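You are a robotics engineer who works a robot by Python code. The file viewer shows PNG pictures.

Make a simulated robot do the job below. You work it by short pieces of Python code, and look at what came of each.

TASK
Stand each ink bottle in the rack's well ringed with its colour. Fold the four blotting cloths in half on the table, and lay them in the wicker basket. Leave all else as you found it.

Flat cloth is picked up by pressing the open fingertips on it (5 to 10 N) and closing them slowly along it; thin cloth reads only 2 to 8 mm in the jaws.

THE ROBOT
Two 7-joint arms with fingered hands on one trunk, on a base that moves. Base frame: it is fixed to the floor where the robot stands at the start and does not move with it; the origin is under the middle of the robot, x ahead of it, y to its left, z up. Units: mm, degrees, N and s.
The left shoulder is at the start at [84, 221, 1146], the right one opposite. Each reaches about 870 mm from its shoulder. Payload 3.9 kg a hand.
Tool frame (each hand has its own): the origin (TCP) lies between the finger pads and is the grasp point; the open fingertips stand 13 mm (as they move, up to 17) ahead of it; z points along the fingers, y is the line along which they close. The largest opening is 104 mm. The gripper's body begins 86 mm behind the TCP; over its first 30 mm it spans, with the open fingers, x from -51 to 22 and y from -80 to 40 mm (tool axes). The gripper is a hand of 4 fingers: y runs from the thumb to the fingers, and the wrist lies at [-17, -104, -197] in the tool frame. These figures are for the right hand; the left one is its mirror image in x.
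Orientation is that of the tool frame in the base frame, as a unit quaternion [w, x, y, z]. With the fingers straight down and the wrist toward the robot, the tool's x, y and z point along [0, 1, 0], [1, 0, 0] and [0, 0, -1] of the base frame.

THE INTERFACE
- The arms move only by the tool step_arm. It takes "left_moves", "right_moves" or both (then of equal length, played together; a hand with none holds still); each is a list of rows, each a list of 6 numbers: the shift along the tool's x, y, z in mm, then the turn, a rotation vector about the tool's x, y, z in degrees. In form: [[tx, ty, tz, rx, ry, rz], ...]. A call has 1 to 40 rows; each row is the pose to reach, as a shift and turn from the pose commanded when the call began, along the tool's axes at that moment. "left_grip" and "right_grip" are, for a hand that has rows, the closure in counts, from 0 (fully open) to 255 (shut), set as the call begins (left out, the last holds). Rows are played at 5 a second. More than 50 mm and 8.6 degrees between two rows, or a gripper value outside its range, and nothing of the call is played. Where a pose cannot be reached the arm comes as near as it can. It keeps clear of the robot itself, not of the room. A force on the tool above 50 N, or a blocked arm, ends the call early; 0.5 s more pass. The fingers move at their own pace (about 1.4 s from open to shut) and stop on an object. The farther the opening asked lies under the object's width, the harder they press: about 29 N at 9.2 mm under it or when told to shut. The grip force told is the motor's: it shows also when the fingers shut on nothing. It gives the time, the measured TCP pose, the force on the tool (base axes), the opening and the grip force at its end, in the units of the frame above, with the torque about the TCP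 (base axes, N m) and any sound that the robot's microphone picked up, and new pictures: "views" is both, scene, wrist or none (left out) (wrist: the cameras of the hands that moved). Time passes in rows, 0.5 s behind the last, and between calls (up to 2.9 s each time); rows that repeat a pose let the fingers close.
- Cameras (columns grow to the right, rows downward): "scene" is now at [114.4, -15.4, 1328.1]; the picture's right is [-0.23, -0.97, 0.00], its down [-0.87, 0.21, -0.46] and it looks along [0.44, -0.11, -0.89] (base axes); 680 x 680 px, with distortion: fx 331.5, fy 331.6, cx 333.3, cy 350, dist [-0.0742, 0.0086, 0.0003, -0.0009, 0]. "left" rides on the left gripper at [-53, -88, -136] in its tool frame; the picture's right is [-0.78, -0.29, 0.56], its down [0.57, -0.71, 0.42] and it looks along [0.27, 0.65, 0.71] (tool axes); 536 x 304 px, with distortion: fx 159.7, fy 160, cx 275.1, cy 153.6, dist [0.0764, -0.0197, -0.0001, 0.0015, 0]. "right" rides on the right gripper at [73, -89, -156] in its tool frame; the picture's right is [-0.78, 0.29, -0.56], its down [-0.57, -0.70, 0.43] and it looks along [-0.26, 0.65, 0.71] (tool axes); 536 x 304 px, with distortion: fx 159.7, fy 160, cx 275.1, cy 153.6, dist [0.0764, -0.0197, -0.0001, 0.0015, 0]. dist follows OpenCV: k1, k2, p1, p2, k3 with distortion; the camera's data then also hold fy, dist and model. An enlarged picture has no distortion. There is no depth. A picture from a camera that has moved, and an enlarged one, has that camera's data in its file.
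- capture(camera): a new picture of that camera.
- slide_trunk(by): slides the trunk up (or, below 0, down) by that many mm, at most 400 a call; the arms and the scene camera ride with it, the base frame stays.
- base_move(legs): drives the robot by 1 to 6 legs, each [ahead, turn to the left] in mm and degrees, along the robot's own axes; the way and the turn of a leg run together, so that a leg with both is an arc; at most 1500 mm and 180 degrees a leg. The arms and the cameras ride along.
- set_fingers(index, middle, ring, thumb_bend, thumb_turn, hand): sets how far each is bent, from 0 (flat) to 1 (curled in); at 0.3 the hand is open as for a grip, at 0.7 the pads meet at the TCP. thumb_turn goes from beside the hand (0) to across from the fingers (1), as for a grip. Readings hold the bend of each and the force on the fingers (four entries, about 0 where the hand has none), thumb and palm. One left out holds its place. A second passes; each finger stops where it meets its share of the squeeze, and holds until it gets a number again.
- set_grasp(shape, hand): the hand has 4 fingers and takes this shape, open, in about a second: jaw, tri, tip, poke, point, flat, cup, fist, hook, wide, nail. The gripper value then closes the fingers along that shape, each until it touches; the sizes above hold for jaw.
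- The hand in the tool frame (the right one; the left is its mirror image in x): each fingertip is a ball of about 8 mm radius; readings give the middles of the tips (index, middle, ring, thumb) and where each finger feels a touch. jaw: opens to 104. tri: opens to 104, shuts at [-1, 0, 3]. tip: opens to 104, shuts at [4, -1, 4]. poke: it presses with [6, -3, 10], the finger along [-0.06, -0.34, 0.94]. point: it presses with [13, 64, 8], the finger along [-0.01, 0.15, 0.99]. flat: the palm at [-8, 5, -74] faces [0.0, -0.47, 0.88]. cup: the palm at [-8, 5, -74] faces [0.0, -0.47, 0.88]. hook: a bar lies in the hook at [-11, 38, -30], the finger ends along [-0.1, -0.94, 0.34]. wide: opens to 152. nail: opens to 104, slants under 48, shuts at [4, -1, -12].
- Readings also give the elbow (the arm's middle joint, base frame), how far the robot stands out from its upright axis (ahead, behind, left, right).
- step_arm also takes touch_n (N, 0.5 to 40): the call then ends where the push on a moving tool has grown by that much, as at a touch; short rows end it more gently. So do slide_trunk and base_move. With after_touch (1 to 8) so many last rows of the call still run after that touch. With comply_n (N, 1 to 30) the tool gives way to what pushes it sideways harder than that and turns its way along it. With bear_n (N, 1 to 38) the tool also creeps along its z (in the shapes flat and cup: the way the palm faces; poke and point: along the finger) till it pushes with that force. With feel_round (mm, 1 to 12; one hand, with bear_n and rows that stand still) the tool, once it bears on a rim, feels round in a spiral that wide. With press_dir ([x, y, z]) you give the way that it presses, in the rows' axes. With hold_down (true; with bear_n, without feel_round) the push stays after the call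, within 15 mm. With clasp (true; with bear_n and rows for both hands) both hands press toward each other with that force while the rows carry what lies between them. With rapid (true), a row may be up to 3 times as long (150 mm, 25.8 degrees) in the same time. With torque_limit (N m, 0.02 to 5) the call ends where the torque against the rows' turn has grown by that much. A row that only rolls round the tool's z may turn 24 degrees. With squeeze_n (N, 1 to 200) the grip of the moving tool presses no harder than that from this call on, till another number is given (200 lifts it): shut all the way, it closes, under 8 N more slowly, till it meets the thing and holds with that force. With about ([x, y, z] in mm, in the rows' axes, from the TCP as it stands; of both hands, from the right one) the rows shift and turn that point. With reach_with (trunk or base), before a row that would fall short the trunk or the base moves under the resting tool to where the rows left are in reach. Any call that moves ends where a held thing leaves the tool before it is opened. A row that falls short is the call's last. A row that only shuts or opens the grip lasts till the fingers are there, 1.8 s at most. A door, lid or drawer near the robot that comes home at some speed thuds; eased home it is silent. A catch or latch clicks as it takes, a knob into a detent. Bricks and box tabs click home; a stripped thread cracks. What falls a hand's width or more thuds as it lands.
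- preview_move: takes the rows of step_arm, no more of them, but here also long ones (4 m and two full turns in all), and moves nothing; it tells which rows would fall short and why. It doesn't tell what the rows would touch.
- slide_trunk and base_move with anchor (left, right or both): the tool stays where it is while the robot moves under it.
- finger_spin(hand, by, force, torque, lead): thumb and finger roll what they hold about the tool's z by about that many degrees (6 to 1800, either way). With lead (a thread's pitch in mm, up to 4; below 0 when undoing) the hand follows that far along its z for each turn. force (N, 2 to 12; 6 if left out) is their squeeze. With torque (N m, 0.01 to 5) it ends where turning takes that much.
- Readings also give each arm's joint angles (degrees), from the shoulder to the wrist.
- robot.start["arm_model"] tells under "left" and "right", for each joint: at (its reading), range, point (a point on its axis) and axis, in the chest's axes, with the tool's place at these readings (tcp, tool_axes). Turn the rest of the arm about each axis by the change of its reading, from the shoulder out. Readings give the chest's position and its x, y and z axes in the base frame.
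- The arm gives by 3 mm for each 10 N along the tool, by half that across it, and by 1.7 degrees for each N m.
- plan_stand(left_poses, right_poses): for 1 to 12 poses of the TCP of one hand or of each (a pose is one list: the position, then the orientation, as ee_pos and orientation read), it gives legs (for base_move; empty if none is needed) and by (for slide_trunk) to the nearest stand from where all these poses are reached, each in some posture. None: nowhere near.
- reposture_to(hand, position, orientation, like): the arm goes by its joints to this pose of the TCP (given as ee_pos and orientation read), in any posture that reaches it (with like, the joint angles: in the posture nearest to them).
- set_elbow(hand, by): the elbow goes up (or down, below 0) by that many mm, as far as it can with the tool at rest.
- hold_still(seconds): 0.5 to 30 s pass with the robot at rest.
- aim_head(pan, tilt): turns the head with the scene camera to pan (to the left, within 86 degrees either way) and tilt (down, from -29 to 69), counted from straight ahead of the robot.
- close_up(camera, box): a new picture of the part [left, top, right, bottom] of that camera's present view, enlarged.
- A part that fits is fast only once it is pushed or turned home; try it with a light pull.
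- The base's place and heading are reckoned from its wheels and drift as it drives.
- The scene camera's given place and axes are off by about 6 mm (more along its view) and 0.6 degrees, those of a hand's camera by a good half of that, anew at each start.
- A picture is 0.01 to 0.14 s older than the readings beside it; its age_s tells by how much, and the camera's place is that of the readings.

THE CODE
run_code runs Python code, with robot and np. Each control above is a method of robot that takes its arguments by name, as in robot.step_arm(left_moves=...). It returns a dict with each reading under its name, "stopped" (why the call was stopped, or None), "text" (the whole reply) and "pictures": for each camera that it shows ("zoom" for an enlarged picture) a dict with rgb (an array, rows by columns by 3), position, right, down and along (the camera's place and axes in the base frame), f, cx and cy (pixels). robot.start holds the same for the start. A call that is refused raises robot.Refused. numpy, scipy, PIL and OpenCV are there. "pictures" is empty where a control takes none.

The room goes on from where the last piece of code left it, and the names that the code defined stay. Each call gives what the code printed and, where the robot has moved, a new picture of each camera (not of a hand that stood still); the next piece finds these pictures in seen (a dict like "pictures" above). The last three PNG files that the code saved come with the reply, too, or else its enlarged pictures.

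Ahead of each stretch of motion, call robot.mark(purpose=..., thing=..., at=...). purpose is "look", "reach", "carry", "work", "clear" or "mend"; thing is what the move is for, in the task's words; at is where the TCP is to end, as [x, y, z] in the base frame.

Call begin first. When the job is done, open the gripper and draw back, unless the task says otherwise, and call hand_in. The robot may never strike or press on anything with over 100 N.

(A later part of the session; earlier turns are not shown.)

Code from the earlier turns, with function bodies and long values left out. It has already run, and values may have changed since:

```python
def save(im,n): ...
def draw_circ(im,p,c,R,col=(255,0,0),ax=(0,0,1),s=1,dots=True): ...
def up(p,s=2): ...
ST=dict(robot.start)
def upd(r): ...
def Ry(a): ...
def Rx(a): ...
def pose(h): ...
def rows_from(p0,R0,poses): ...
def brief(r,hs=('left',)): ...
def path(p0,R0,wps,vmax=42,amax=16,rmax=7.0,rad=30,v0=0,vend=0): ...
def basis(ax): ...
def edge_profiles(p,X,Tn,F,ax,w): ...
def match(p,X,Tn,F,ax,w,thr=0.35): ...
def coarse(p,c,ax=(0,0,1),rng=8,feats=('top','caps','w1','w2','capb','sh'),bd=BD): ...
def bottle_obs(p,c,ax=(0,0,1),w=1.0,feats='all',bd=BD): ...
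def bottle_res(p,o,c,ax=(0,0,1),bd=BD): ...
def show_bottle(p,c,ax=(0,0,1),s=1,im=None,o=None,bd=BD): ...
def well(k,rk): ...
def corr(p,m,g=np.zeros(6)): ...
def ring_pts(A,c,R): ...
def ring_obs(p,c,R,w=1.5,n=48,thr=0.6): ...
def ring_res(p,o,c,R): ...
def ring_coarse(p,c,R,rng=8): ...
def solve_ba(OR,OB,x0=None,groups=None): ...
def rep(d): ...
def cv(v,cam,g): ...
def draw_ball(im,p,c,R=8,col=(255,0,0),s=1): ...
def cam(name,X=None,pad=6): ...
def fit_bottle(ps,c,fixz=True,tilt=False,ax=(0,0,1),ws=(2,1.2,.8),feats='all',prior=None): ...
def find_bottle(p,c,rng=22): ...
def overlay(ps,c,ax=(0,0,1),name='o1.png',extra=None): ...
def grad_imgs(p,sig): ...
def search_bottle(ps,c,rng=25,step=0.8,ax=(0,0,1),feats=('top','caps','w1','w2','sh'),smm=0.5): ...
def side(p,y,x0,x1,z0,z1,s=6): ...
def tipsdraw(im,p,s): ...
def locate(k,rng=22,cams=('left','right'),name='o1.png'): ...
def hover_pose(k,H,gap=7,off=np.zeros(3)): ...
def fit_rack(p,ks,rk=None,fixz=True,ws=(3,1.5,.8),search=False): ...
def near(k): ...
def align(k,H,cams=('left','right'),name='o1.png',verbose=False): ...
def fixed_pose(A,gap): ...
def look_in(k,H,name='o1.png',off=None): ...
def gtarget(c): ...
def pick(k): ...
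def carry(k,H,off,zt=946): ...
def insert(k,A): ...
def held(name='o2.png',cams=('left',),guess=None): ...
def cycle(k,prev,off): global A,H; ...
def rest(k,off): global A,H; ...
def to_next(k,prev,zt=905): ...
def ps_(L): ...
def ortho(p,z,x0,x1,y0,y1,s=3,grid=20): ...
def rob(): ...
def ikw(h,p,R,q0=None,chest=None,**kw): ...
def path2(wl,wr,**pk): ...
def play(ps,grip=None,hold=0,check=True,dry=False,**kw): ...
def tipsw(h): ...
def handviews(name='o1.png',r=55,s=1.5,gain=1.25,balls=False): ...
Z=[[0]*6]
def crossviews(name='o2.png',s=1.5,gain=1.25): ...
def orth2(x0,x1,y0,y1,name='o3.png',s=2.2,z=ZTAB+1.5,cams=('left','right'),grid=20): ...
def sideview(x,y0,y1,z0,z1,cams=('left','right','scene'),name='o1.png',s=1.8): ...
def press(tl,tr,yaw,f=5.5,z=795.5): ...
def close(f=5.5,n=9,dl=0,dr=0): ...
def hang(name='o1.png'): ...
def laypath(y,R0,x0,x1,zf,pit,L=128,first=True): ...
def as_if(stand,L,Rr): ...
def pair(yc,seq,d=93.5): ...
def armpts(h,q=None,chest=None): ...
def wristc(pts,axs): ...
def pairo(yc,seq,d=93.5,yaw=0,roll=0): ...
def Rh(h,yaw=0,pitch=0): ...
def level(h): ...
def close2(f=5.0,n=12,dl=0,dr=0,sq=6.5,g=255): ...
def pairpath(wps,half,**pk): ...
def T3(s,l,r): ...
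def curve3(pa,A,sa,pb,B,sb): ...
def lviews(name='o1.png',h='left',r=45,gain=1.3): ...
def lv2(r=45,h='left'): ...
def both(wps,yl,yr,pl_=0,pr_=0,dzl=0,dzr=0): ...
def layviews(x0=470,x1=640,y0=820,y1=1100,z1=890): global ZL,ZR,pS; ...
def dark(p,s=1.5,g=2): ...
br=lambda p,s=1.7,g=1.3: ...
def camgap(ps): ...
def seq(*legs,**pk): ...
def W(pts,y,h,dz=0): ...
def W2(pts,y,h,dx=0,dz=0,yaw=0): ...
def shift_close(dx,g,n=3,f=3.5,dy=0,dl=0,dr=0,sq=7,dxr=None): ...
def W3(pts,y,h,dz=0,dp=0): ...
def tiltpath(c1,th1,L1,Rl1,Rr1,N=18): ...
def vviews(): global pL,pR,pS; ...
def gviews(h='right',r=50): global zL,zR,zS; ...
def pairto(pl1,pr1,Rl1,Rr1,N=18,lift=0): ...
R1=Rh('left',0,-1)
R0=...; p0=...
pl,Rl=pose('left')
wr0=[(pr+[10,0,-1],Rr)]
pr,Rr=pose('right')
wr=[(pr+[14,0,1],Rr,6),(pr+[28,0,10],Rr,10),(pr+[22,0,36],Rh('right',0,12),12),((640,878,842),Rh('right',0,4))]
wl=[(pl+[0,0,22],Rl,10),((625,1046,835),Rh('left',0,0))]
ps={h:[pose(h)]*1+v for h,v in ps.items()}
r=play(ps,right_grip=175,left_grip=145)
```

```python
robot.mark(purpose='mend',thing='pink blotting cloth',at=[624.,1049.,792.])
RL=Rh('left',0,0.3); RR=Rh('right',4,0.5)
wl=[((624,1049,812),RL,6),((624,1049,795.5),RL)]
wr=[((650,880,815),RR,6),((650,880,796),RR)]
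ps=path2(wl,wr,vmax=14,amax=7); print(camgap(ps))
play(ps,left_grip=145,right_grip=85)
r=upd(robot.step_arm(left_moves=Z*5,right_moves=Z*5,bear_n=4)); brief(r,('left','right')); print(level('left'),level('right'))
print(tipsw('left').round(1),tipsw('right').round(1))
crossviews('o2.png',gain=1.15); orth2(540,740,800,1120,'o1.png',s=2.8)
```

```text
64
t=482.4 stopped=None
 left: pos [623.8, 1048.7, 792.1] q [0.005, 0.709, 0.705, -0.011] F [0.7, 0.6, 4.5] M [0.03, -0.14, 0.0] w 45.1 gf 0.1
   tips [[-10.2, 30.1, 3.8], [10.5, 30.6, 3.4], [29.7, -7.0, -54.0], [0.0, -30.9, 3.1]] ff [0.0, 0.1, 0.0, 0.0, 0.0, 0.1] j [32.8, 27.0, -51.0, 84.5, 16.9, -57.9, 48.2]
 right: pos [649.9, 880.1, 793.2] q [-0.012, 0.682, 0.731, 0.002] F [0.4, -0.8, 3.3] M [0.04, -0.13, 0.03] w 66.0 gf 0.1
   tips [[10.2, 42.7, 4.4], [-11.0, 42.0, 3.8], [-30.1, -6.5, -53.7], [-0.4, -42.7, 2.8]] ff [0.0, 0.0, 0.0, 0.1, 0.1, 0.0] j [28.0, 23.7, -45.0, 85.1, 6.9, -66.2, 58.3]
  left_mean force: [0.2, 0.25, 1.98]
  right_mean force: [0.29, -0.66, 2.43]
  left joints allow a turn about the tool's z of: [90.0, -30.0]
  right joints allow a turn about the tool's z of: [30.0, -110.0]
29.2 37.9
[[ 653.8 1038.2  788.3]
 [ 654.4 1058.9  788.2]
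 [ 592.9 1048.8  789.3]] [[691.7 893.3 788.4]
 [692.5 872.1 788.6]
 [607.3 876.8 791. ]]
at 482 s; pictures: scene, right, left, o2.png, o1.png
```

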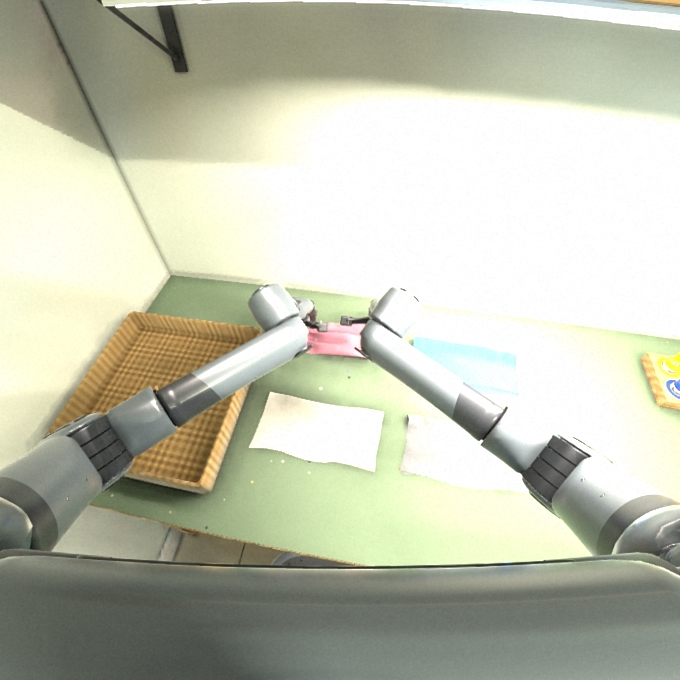

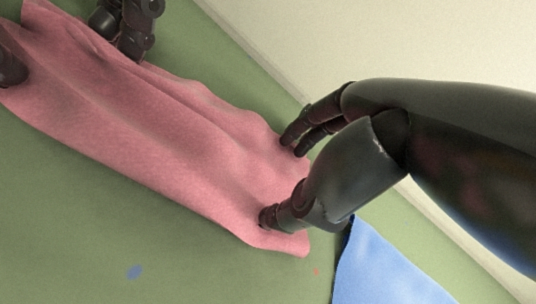

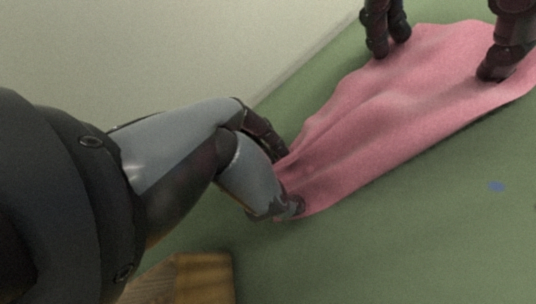

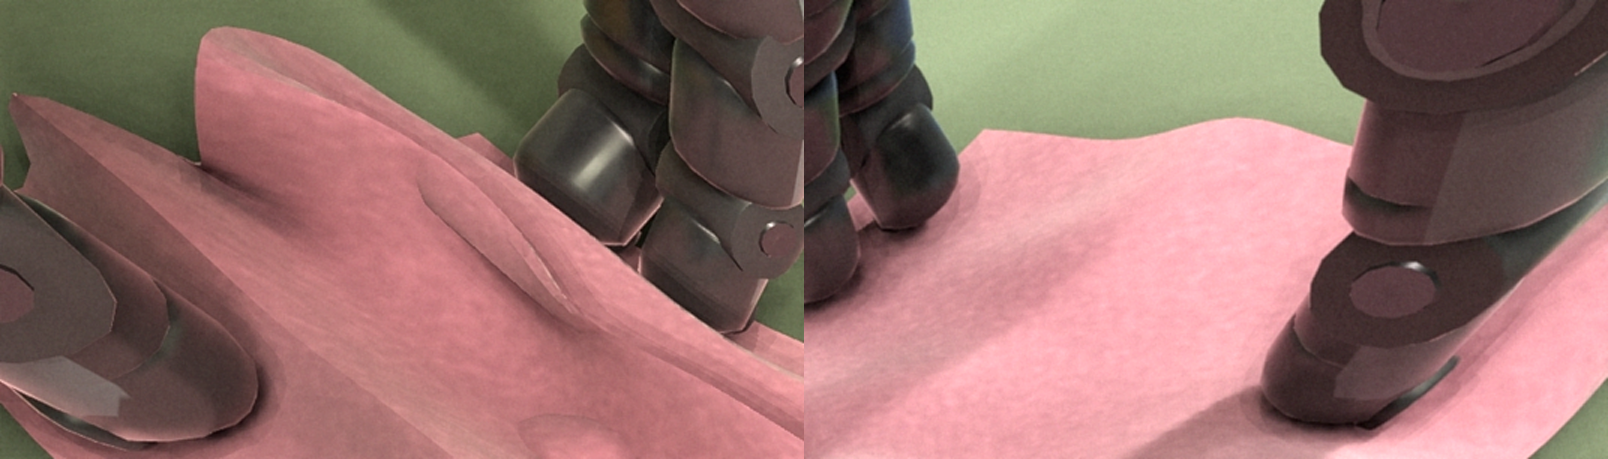

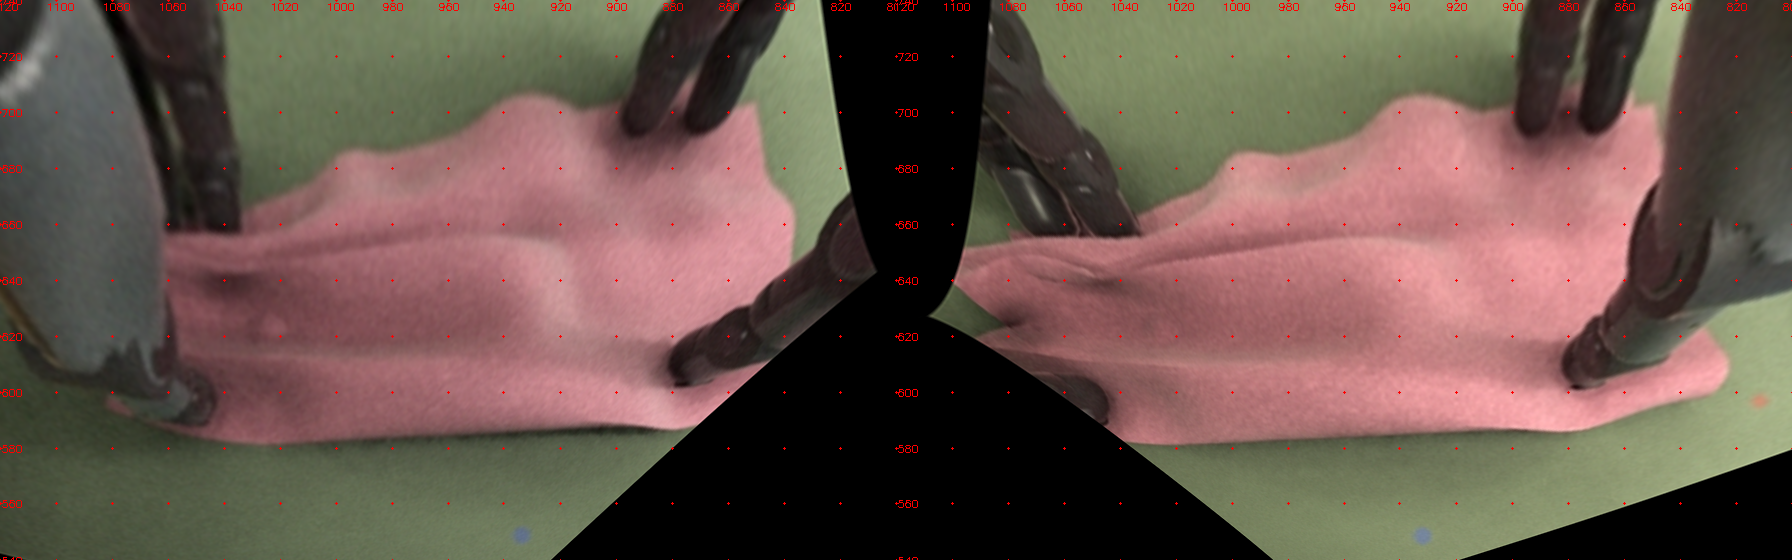

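```python
pl,Rl=pose('left'); pr,Rr=pose('right')
r=upd(robot.step_arm(left_moves=rows_from(pl,Rl,[(pl,Ry(-1.1)@Rl)]*4),right_moves=rows_from(pr,Rr,[(pr,Ry(-1.4)@Rr)]*4),bear_n=5))
print(level('left'),level('right'),ST['left_ft_force'],ST['right_ft_force'])
def spread(gl,gr,dxl,dxr,f=5,n=3,dl=0,dr=0):
    pl,Rl=pose('left'); pr,Rr=pose('right')
    a=dict(left_moves=rows_from(pl,Rl,[(pl+[dxl,0,0],Ry(dl)@Rl)]*n),right_moves=rows_from(pr,Rr,[(pr+[dxr,0,0],Ry(dr)@Rr)]*n))
    if gl is not None: a['left_grip']=gl
    if gr is not None: a['right_grip']=gr
    r=upd(robot.step_arm(**a,bear_n=f))
    print(ST['stopped'],'lev',level('left'),level('right'),ST['left_ft_force'],ST['right_ft_force'],tipsw('left')[:,0].round(),tipsw('right')[:,0].round())
spread(110,70,4,0)
crossviews('o2.png',gain=1.15); orth2(540,740,800,1120,'o1.png',s=2.8)
```

```text
3.9 26.9 [0.8, 0.9, 5.2] [0.2, -1.1, 4.0]
None lev -28.1 26.4 [-2.4, -0.2, 6.1] [-0.3, -0.9, 4.3] [661. 665. 588.] [693. 697. 604.]
at 485 s; pictures: scene, right, o2.png, o1.png
```

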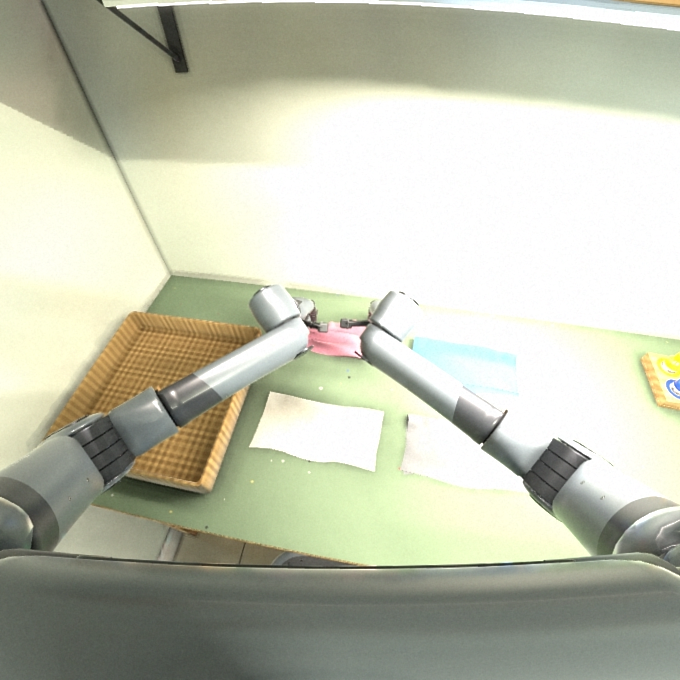

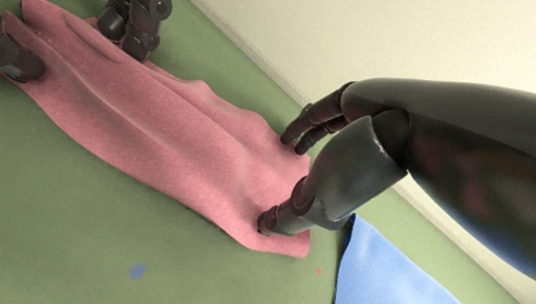

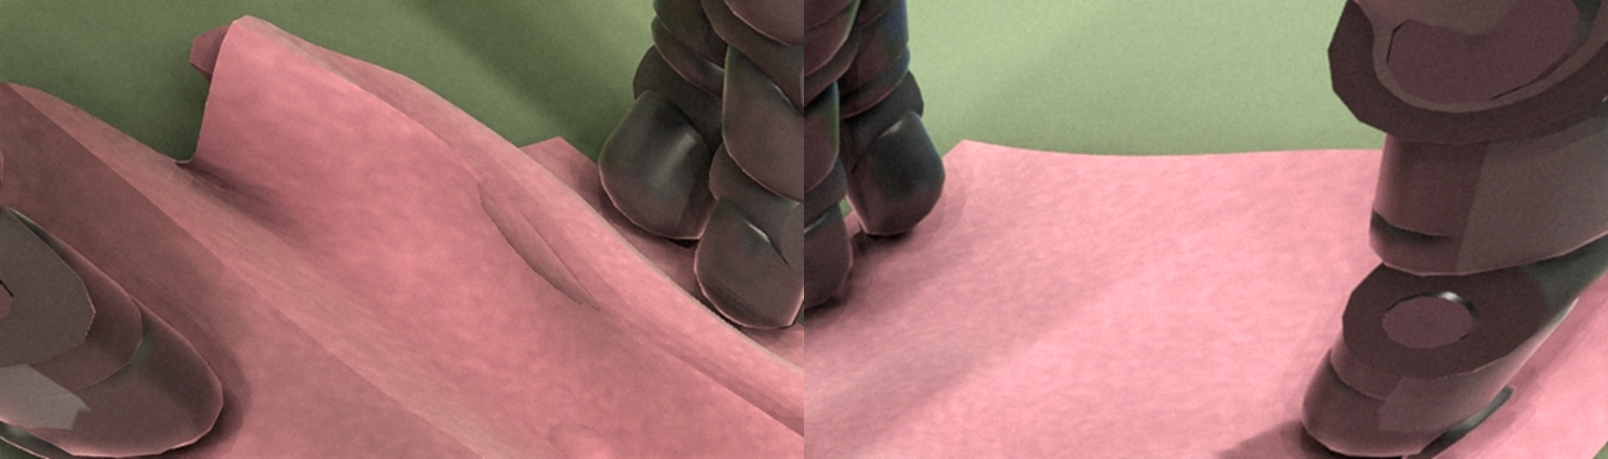

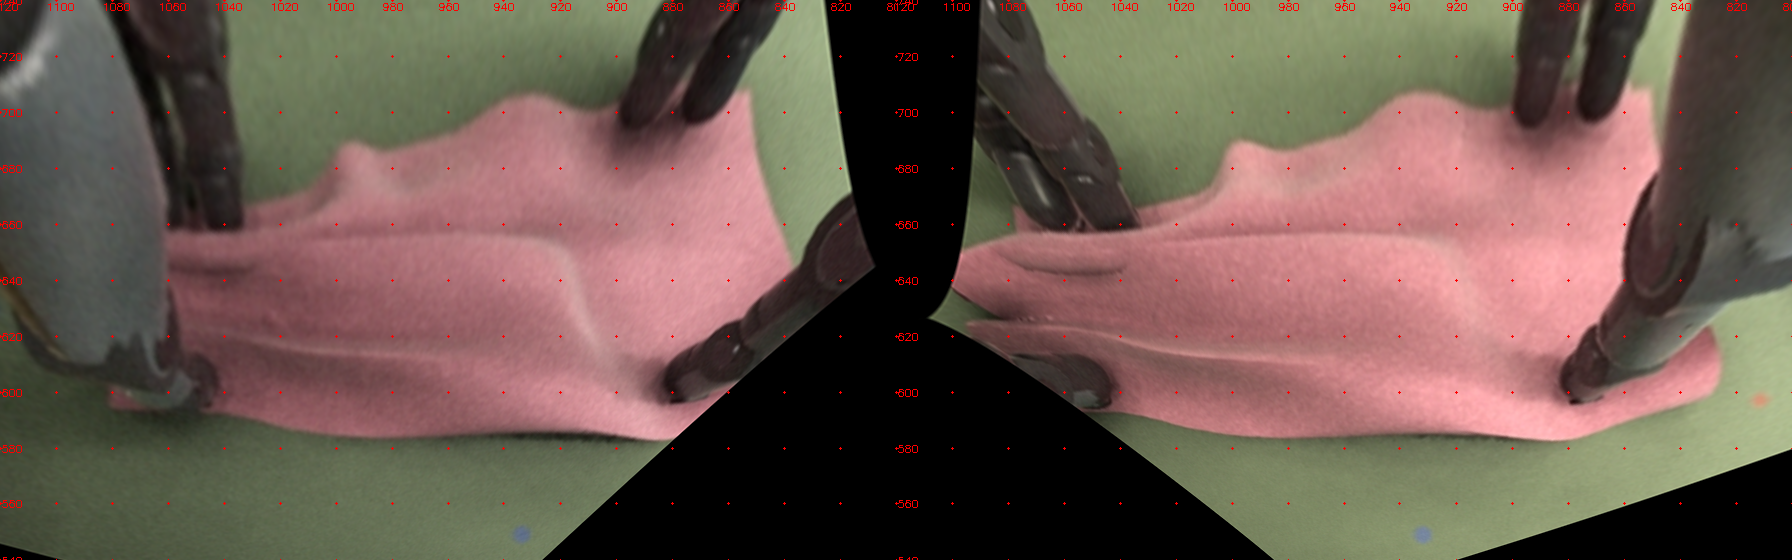

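```python
for k in ('left_ee_pos','left_orientation','left_fingertips','left_grip_width','left_gripper_force','left_finger forces','left_ft_force','left_moment'): print(k,ST[k])
r=robot.capture(camera='left'); print(r['text'][:1500])
XL=np.array([(x,y,z) for x in (570,680) for y in (1010,1100) for z in (779,800)],float)
lL=cam('left',XL,0); rL=cam('right',XL,0)
ims=[]
for p in (lL,rL):
    im=br(p,1.7,1.4)
    for t in tipsw('left'): draw_circ(im,p,list(t),8,(255,0,0),s=1.7)
    ims.append(im)
save(np.hstack(ims),'o1.png')
```

```text
left_ee_pos [626.9, 1047.6, 791.3]
left_orientation [0.009, 0.71, 0.705, -0.006]
left_fingertips [[-10.0, 34.1, 3.3], [11.4, 38.4, 3.9], [30.2, -7.1, -54.8], [-0.4, -38.5, 3.2]]
left_grip_width 58.0
left_gripper_force 11.5
left_finger forces [0.0, 0.0, 0.1, 0.1, 0.0, 0.1]
left_ft_force [-2.4, -0.2, 6.1]
left_moment [0.07, 0.2, 0.03]
taken
at 485 s; pictures: o1.png
```

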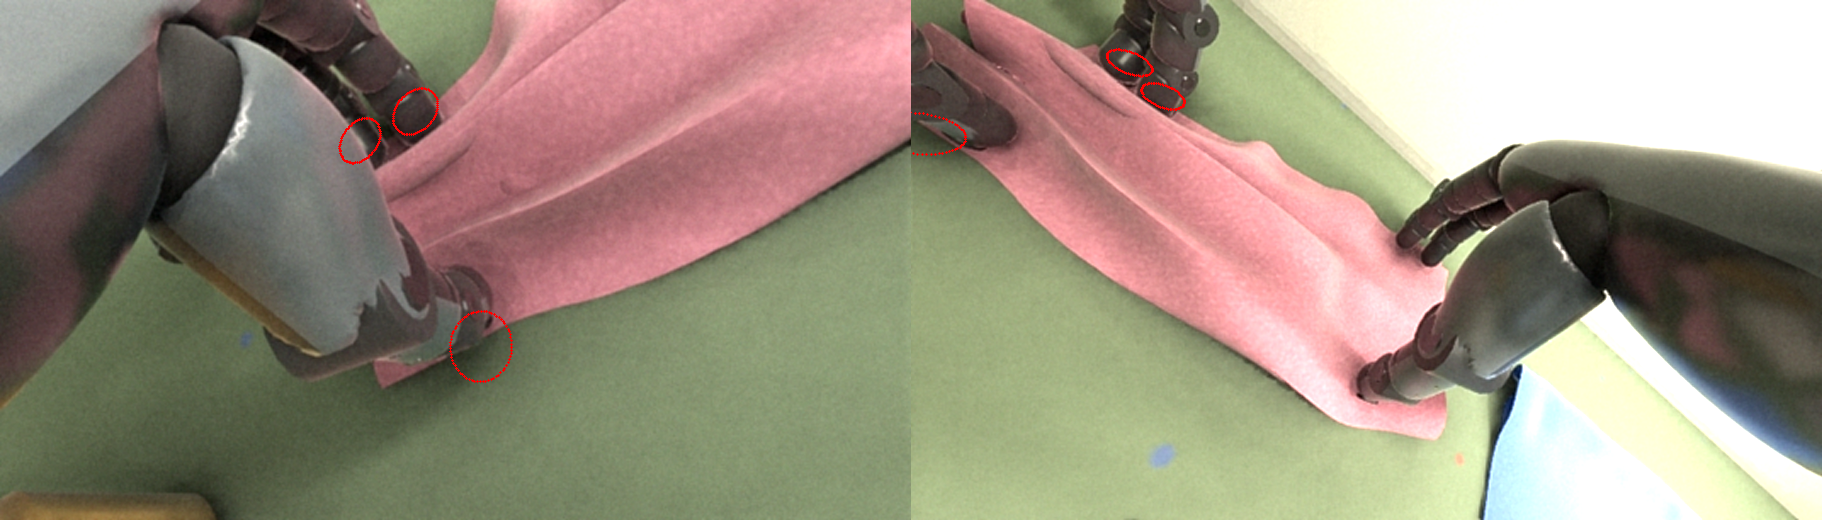

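```python
pl,Rl=pose('left')
r=upd(robot.step_arm(left_moves=rows_from(pl,Rl,[(pl,Ry(0.4)@Rl)]*3),bear_n=2.5))
print(level('left'),ST['left_ft_force'],ST['left_ee_pos'],ST['left_fingertips'],ST['left_gripper_force'])
pl,Rl=pose('left')
r=upd(robot.step_arm(left_moves=rows_from(pl,Rl,[(pl+[2,0,0],Rl)]*4),bear_n=2.5,left_grip=75))
print(level('left'),ST['left_ft_force'],ST['left_ee_pos'],ST['left_fingertips'],ST['left_gripper_force'])
crossviews('o2.png',gain=1.15); orth2(540,740,800,1120,'o1.png',s=2.8)
```

```text
-5.7 [0.4, 0.0, 2.6] [627.3, 1047.7, 791.6] [[-8.8, 26.1, 4.3], [10.9, 26.6, 3.2], [29.7, -7.4, -57.5], [-0.3, -26.5, 2.7]] 1.0
60.5 [-0.3, 0.4, 3.2] [628.9, 1048.0, 791.2] [[-11.5, 44.2, 4.1], [11.1, 47.9, 3.1], [30.3, -7.1, -53.6], [0.5, -43.9, 2.8]] 7.0
at 488 s; pictures: scene, left, o2.png, o1.png
```

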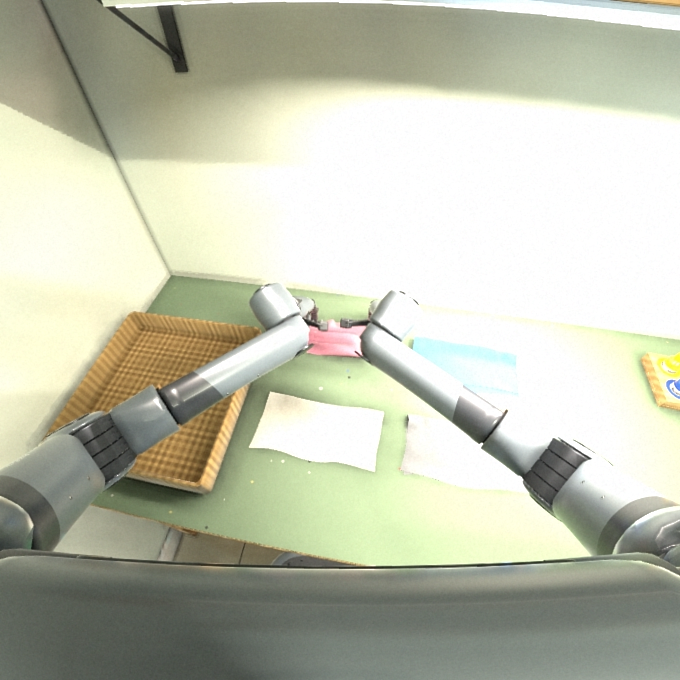

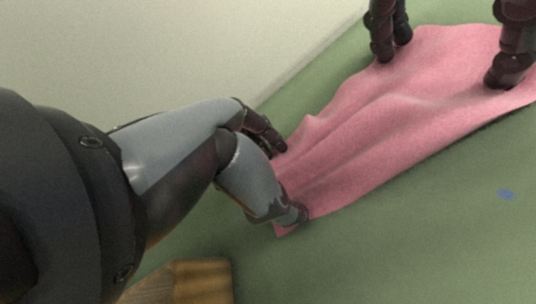

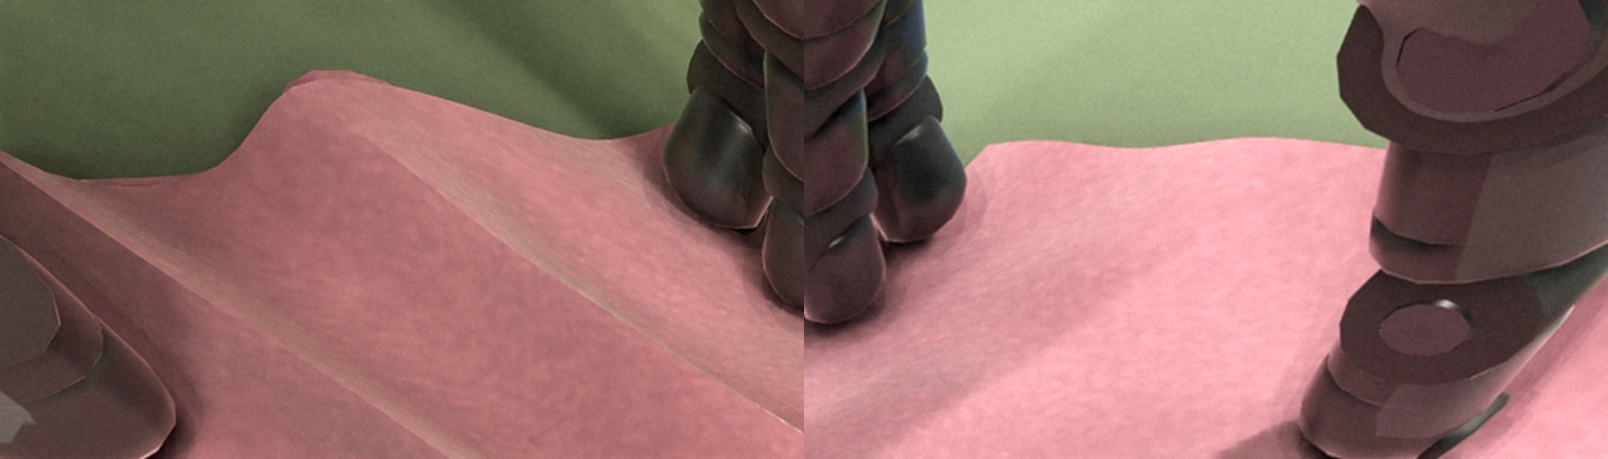

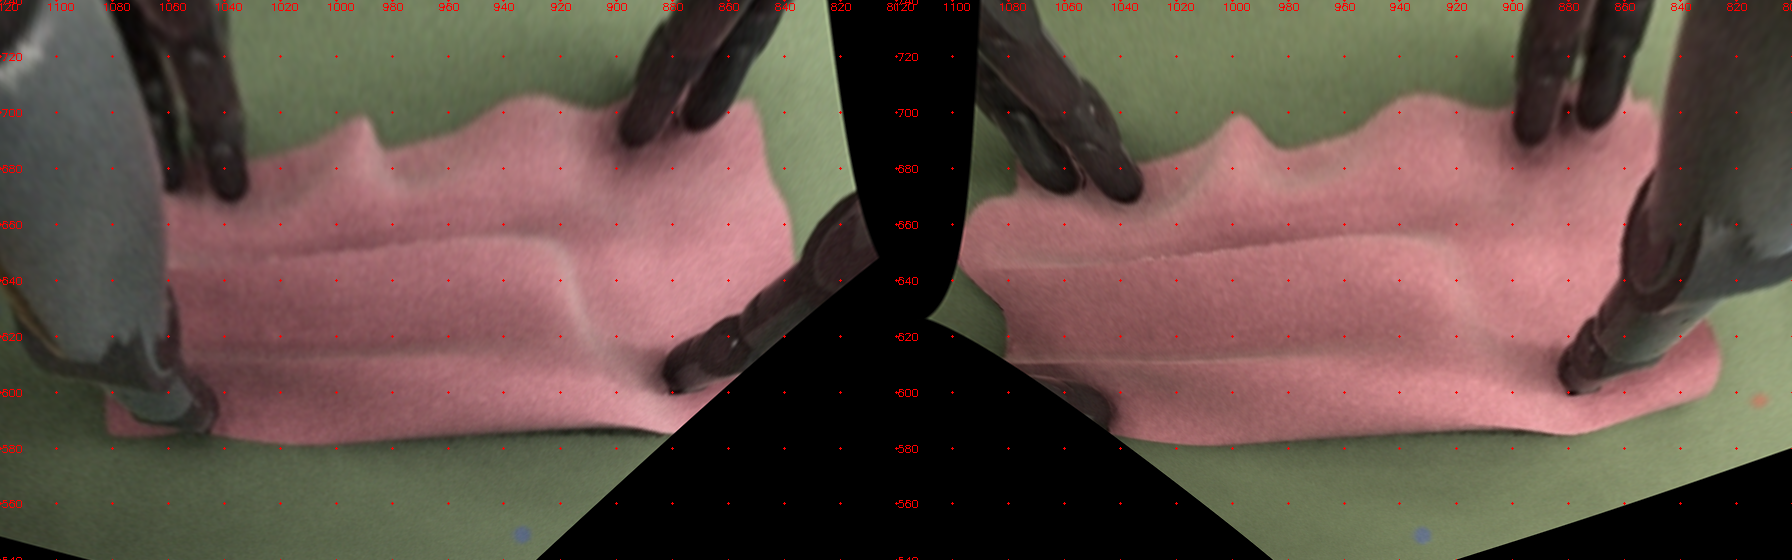

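```python
pl,Rl=pose('left'); pr,Rr=pose('right')
r=upd(robot.step_arm(left_moves=rows_from(pl,Rl,[(pl+[7,0,0],Ry(-0.5)@Rl)]*3),bear_n=2.2,left_grip=15))
print(level('left'),ST['left_ft_force'],ST['left_ee_pos'],ST['left_fingertips'],ST['left_gripper_force'])
pl,Rl=pose('left')
robot.mark(purpose='clear',thing='pink blotting cloth',at=[636.,1048.,835.])
ps=path2([(pl+[0,0,42],Rh('left',0,0))],[(pr+[-4,0,42],Rh('right',4,0))],vmax=20,amax=10)
r=play(ps); brief(r,('left','right'))
layviews(540,720,830,1100,820)
orth2(540,740,800,1120,'o4.png',s=2.0,cams=('left','scene','right'))
```

```text
56.0 [-0.9, 0.0, 1.8] [635.6, 1048.7, 790.0] [[-12.2, 53.7, 5.6], [11.4, 59.9, 2.8], [30.3, -7.1, -53.6], [0.8, -59.3, 1.3]] 0.1
t=490.3 stopped=None
 left: pos [636.7, 1049.2, 832.2] q [0.005, 0.706, 0.708, -0.012] F [-0.2, 0.3, -0.1] M [-0.04, -0.03, -0.02] w 94.2 gf 0.1
   tips [[-11.8, 55.3, 3.8], [10.5, 55.9, 4.2], [30.3, -7.1, -53.6], [0.6, -58.1, 2.4]] ff [0.0, 0.1, 0.1, 0.0, 0.0, 0.0] j [35.5, 27.4, -48.5, 87.2, 19.9, -62.9, 46.7]
 right: pos [645.8, 880.0, 830.8] q [-0.012, 0.684, 0.729, 0.004] F [0.4, -0.6, -0.1] M [0.08, 0.04, 0.05] w 71.8 gf 0.1
   tips [[10.9, 45.4, 4.3], [-11.6, 44.6, 3.3], [-30.2, -6.9, -54.5], [0.5, -46.1, 2.7]] ff [0.0, 0.1, 0.0, 0.0, 0.0, 0.0] j [28.1, 24.8, -42.8, 91.6, 8.0, -72.2, 57.2]
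  left joints allow a turn about the tool's z of: [100.0, -20.0]
  right joints allow a turn about the tool's z of: [30.0, -130.0]
at 490 s; pictures: scene, right, left, o1.png, o2.png, o4.png
```

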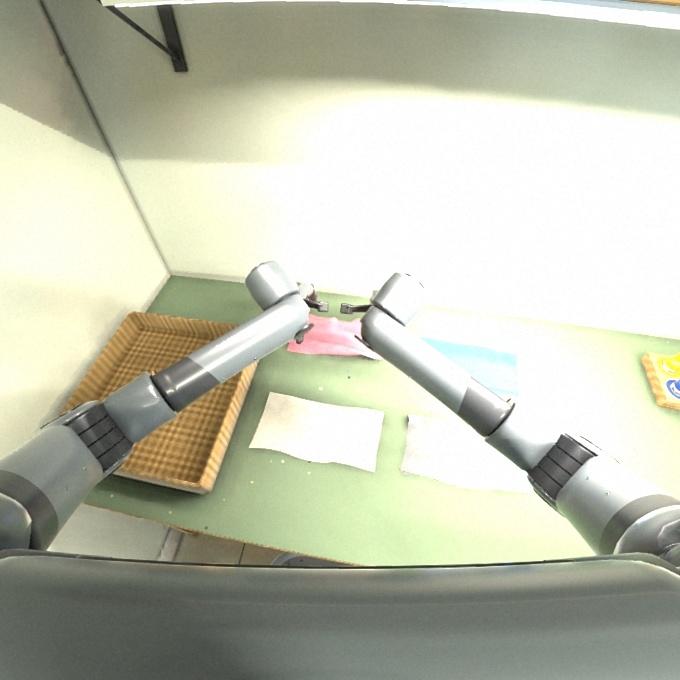

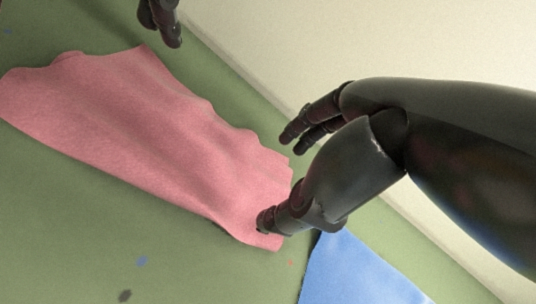

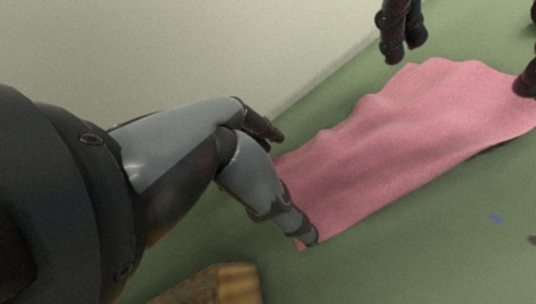

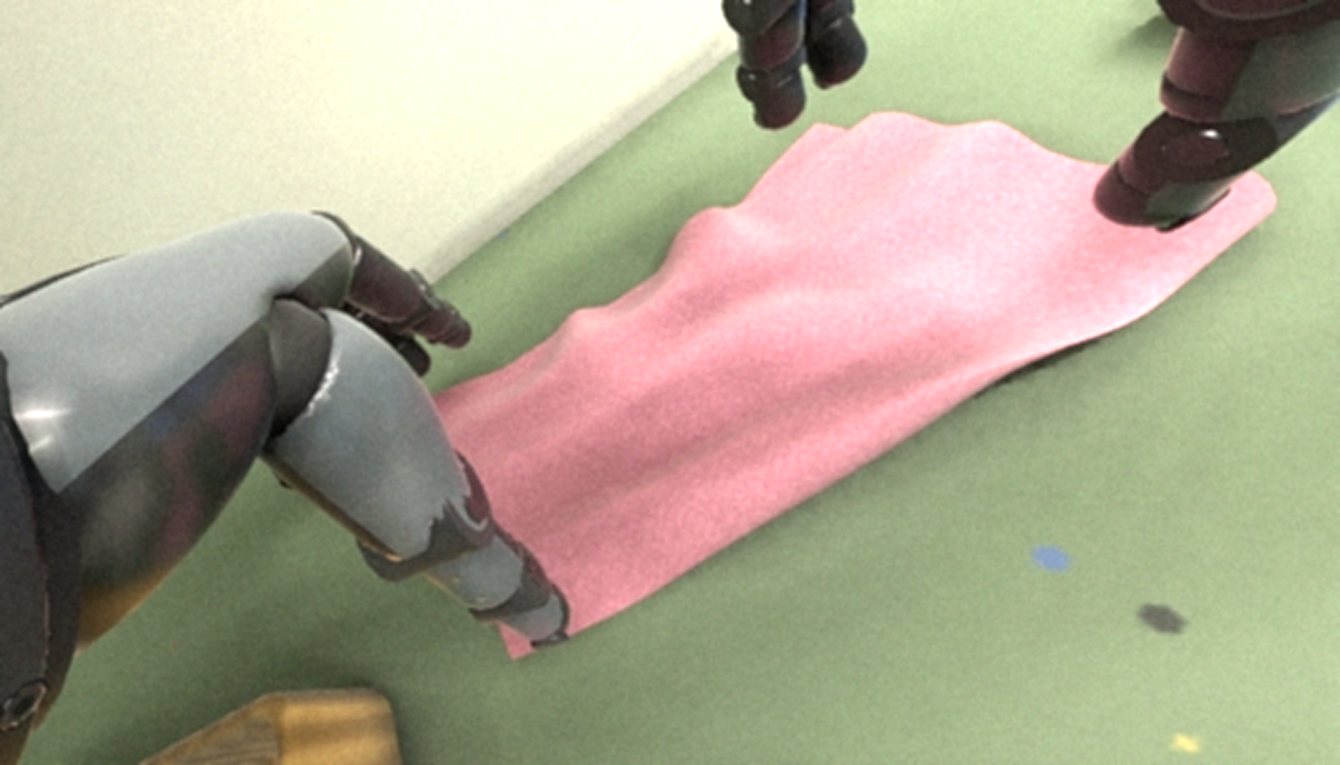

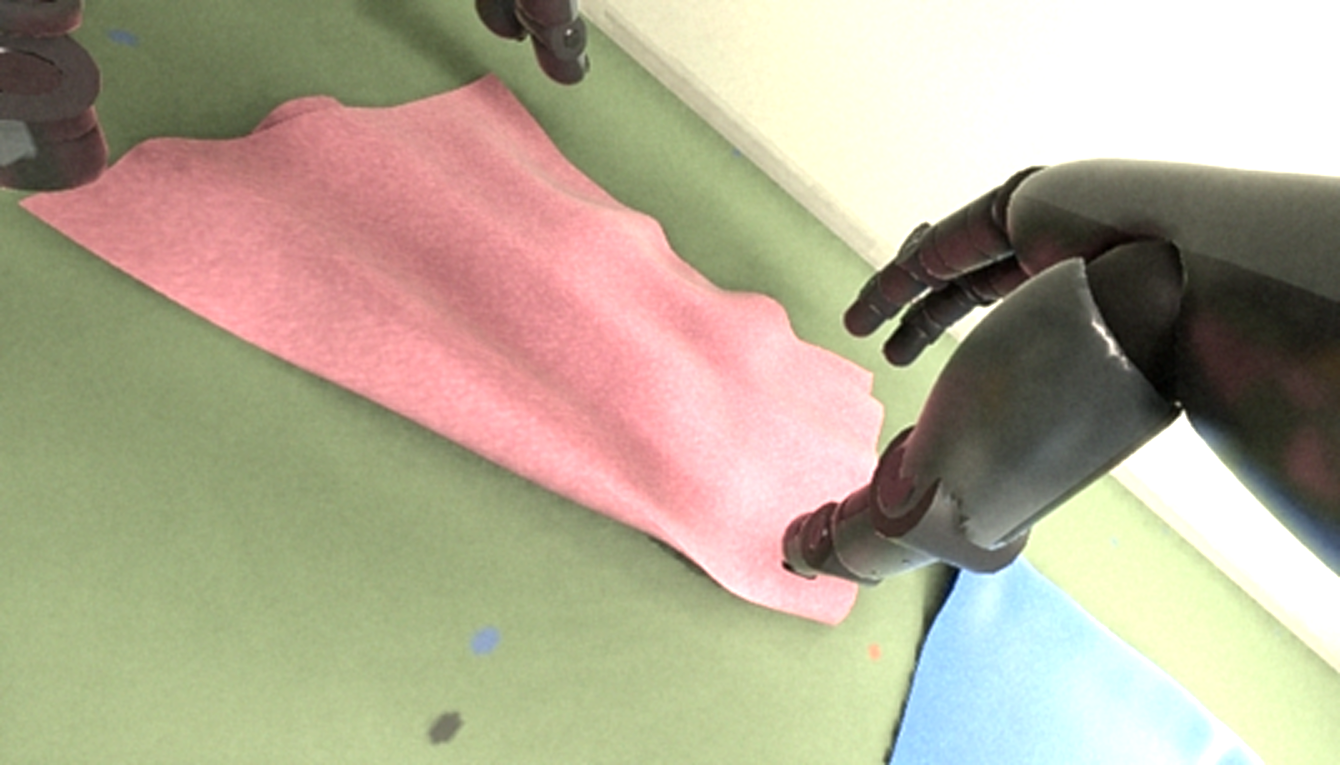

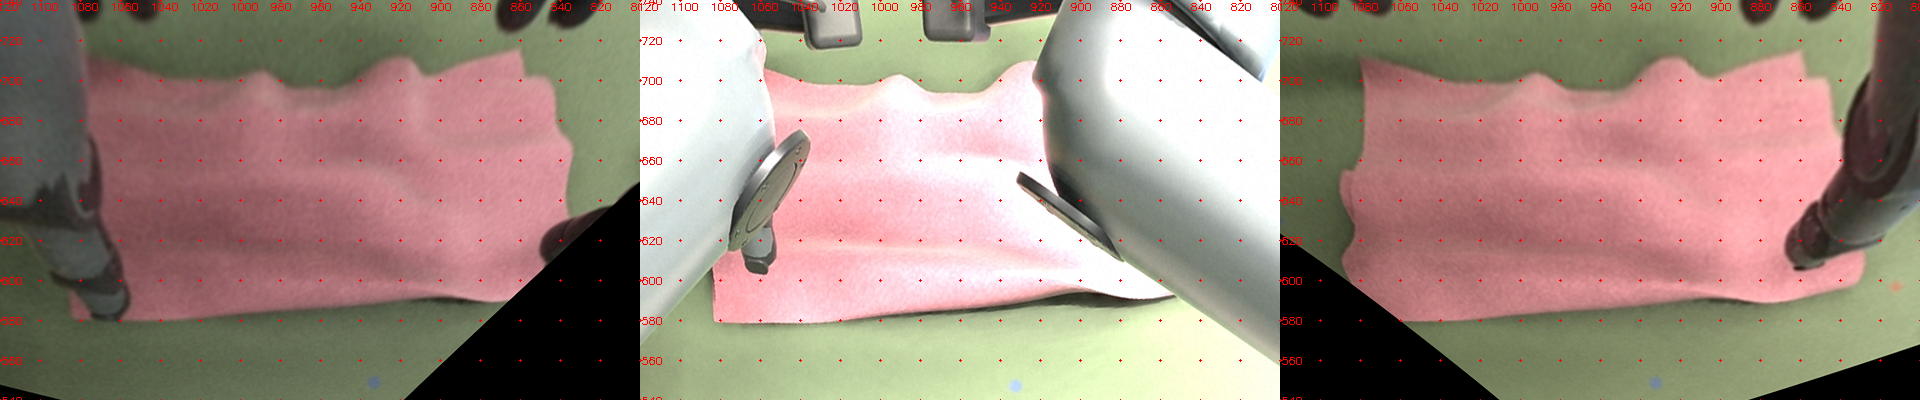

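```python
RL=Rh('left',0,0); RR=Rh('right',0,0)
legs=[([((660,1052,795),RL)],[((659,882,795),RR)]),
      ([((640,1052,950),RL,40),((420,1370,955),Rh('left',0,10),40),((395,1370,875),Rh('left',0,12))],[((639,882,950),RR,40),((420,1200,955),Rh('right',0,10),40),((395,1200,875),Rh('right',0,12))]),
      ([((490,1370,800),RL)],[((490,1200,800),RR)]),([((525,1370,797),RL)],[((525,1200,797),RR)])]
ps=seq(*legs); print(len(ps['left'])); print(play(ps,dry=True))
X=np.array([(x,y,z) for x in (230,600) for y in (1120,1480) for z in (780,840)],float)
pS=cam('scene',X,2); save(up(pS,1.5),'o3.png')
```

```text
30
right hand would fall short: row 30 (row 30: the arm would meet the robot's body; short by 7.0 mm and 0.0 degrees; the last pose is in reach with the trunk moved by -150.0 mm; with reach_with the robot looks for a place from which the rows are in reach)
left fingertips at the last pose, as now bent (base frame): [[580.0, 1357.0, 793.0], [581.0, 1380.0, 792.0], [518.0, 1400.0, 850.0], [467.0, 1369.0, 795.0]]
right fingertips at the last pose, as now bent (base frame): [[569.0, 1211.0, 795.0], [569.0, 1189.0, 795.0], [518.0, 1168.0, 852.0], [478.0, 1200.0, 796.0]]
at 490 s; pictures: scene, o3.png
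```

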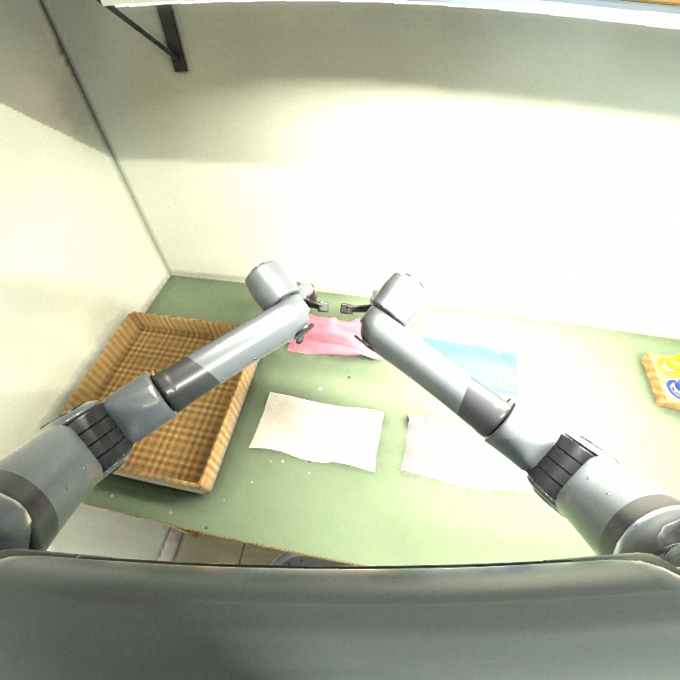

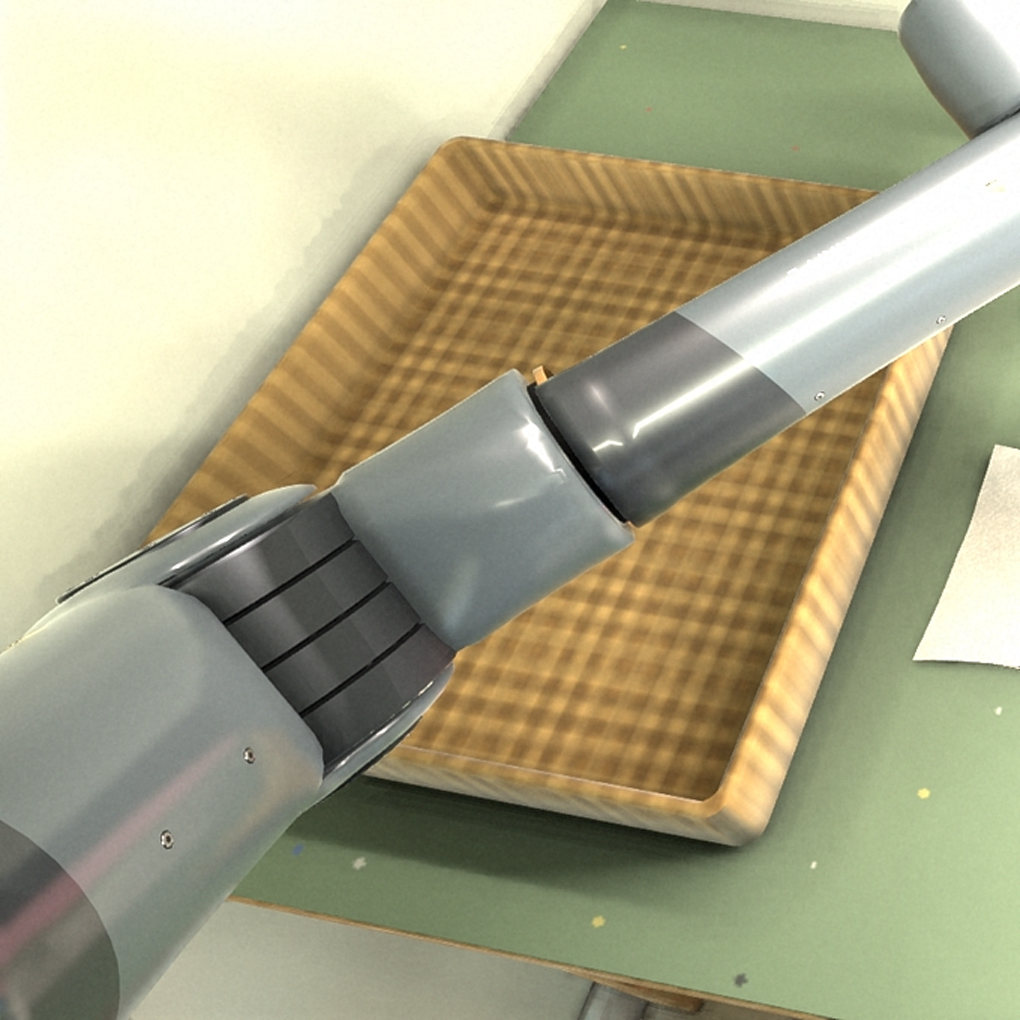

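```python
def tryend(xl,yl,xr,yr,roll=0,pit=0,z=795,via=(420,955)):
    RL=Rx(roll)@Rh('left',0,pit); RR=Rx(roll)@Rh('right',0,pit)
    ps=seq(([((via[0],yl,via[1]),RL,40),((xl,yl,z),RL)],[((via[0],yr,via[1]),RR,40),((xr,yr,z),RR)]))
    t=play(ps,dry=True)
    return 'ok' if 'fall short' not in t else ' | '.join(l[:170] for l in t.split('\n') if 'fall short' in l)
for a in [(515,1365,515,1195,0,0),(515,1365,515,1195,3,0),(505,1365,505,1195,0,0),(520,1365,520,1195,2,0),(480,1375,480,1205,0,0),(305,1370,305,1200,0,0),(305,1370,305,1200,0,-15),(400,1370,400,1200,0,-20),(440,1370,440,1200,0,-20),(400,1380,400,1200,0,15)]:
    print(a,tryend(*a))
```

```text
(515, 1365, 515, 1195, 0, 0) ok
(515, 1365, 515, 1195, 3, 0) ok
(505, 1365, 505, 1195, 0, 0) ok
(520, 1365, 520, 1195, 2, 0) ok
(480, 1375, 480, 1205, 0, 0) ok
(305, 1370, 305, 1200, 0, 0) right hand would fall short: row 16, 17 (row 16: the arm would meet the robot's body; short by 24.0 mm and 0.0 degrees; the last pose is in reach with the trunk moved by 
(305, 1370, 305, 1200, 0, -15) right hand would fall short: row 14, 15, 16, 17 (row 14: the arm would meet the robot's body; short by 26.0 mm and 0.0 degrees; no clear posture reaches the last pose fro
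(400, 1370, 400, 1200, 0, -20) right hand would fall short: row 14, 15, 16 (row 14: the arm would meet the robot's body; short by 25.0 mm and 0.0 degrees; the last pose is in reach with the trunk moved
(440, 1370, 440, 1200, 0, -20) right hand would fall short: row 14, 15, 16 (row 14: the arm would meet the robot's body; short by 6.0 mm and 0.0 degrees; the last pose is in reach with the trunk moved 
(400, 1380, 400, 1200, 0, 15) ok
at 490 s; pictures: scene
```

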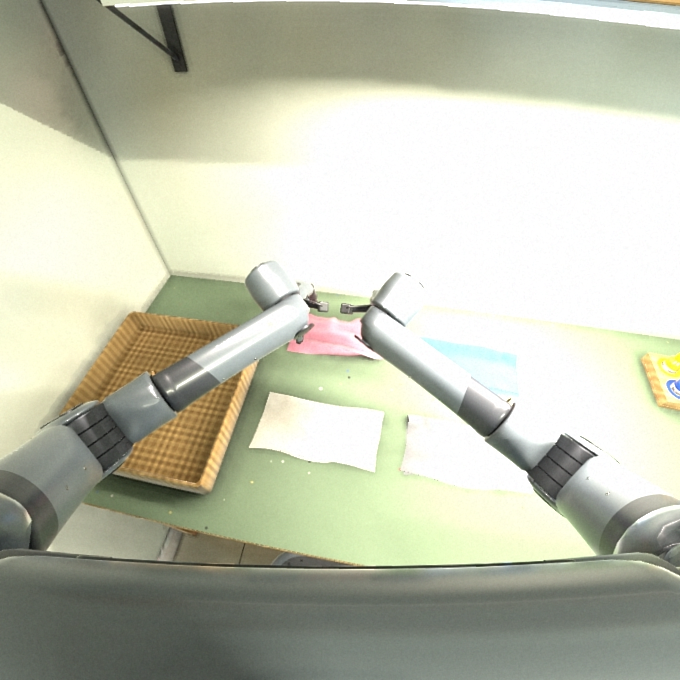

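```python
robot.mark(purpose='reach',thing='pink blotting cloth',at=[659.,1052.,792.])
RL=Rh('left',0,-0.2); RR=Rh('right',0,0)
wl=[((659,1052,815),RL,10),((659,1052,795.5),RL)]
wr=[((657,882,815),RR,10),((657,882,795.5),RR)]
ps=path2(wl,wr,vmax=14,amax=7); print(camgap(ps))
play(ps,grip=128)
r=upd(robot.step_arm(left_moves=Z*4,right_moves=Z*4,bear_n=6)); brief(r,('left','right')); print(level('left'),level('right'))
print(tipsw('left').round(1),tipsw('right').round(1))
crossviews('o2.png',gain=1.15); orth2(540,740,800,1120,'o1.png',s=2.8)
```

```text
54
t=492.8 stopped=None
 left: pos [659.2, 1050.7, 791.8] q [0.009, 0.706, 0.708, -0.007] F [-0.2, -0.1, 6.5] M [0.04, 0.22, 0.03] w 52.0 gf 0.0
   tips [[-9.7, 33.6, 4.1], [10.4, 33.0, 3.8], [30.3, -7.1, -53.6], [-0.1, -34.8, 3.0]] ff [0.1, 0.0, 0.0, 0.0, 0.0, 0.0] j [37.5, 23.0, -50.2, 74.8, 18.8, -54.6, 45.7]
 right: pos [656.8, 882.7, 792.5] q [-0.011, 0.706, 0.708, 0.009] F [0.6, -1.2, 4.5] M [0.03, -0.09, 0.04] w 51.0 gf 0.0
   tips [[9.8, 33.4, 3.5], [-11.3, 33.6, 3.4], [-30.2, -6.9, -54.5], [0.4, -33.7, 3.1]] ff [0.0, 0.1, 0.0, 0.0, 0.1, 0.0] j [28.5, 21.4, -44.2, 82.5, 4.1, -67.0, 61.6]
  left_mean force: [0.0, 0.08, 2.72]
  right_mean force: [0.58, -0.82, 2.38]
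  left joints allow a turn about the tool's z of: [70.0, -20.0]
  right joints allow a turn about the tool's z of: [30.0, -110.0]
-33.5 18.4
[[ 692.8 1041.   788. ]
 [ 692.2 1061.1  787.9]
 [ 624.4 1050.4  788.7]] [[690.2 892.7 789.2]
 [690.4 871.6 788.7]
 [623.1 883.1 789.5]]
at 493 s; pictures: scene, right, left, o2.png, o1.png
```

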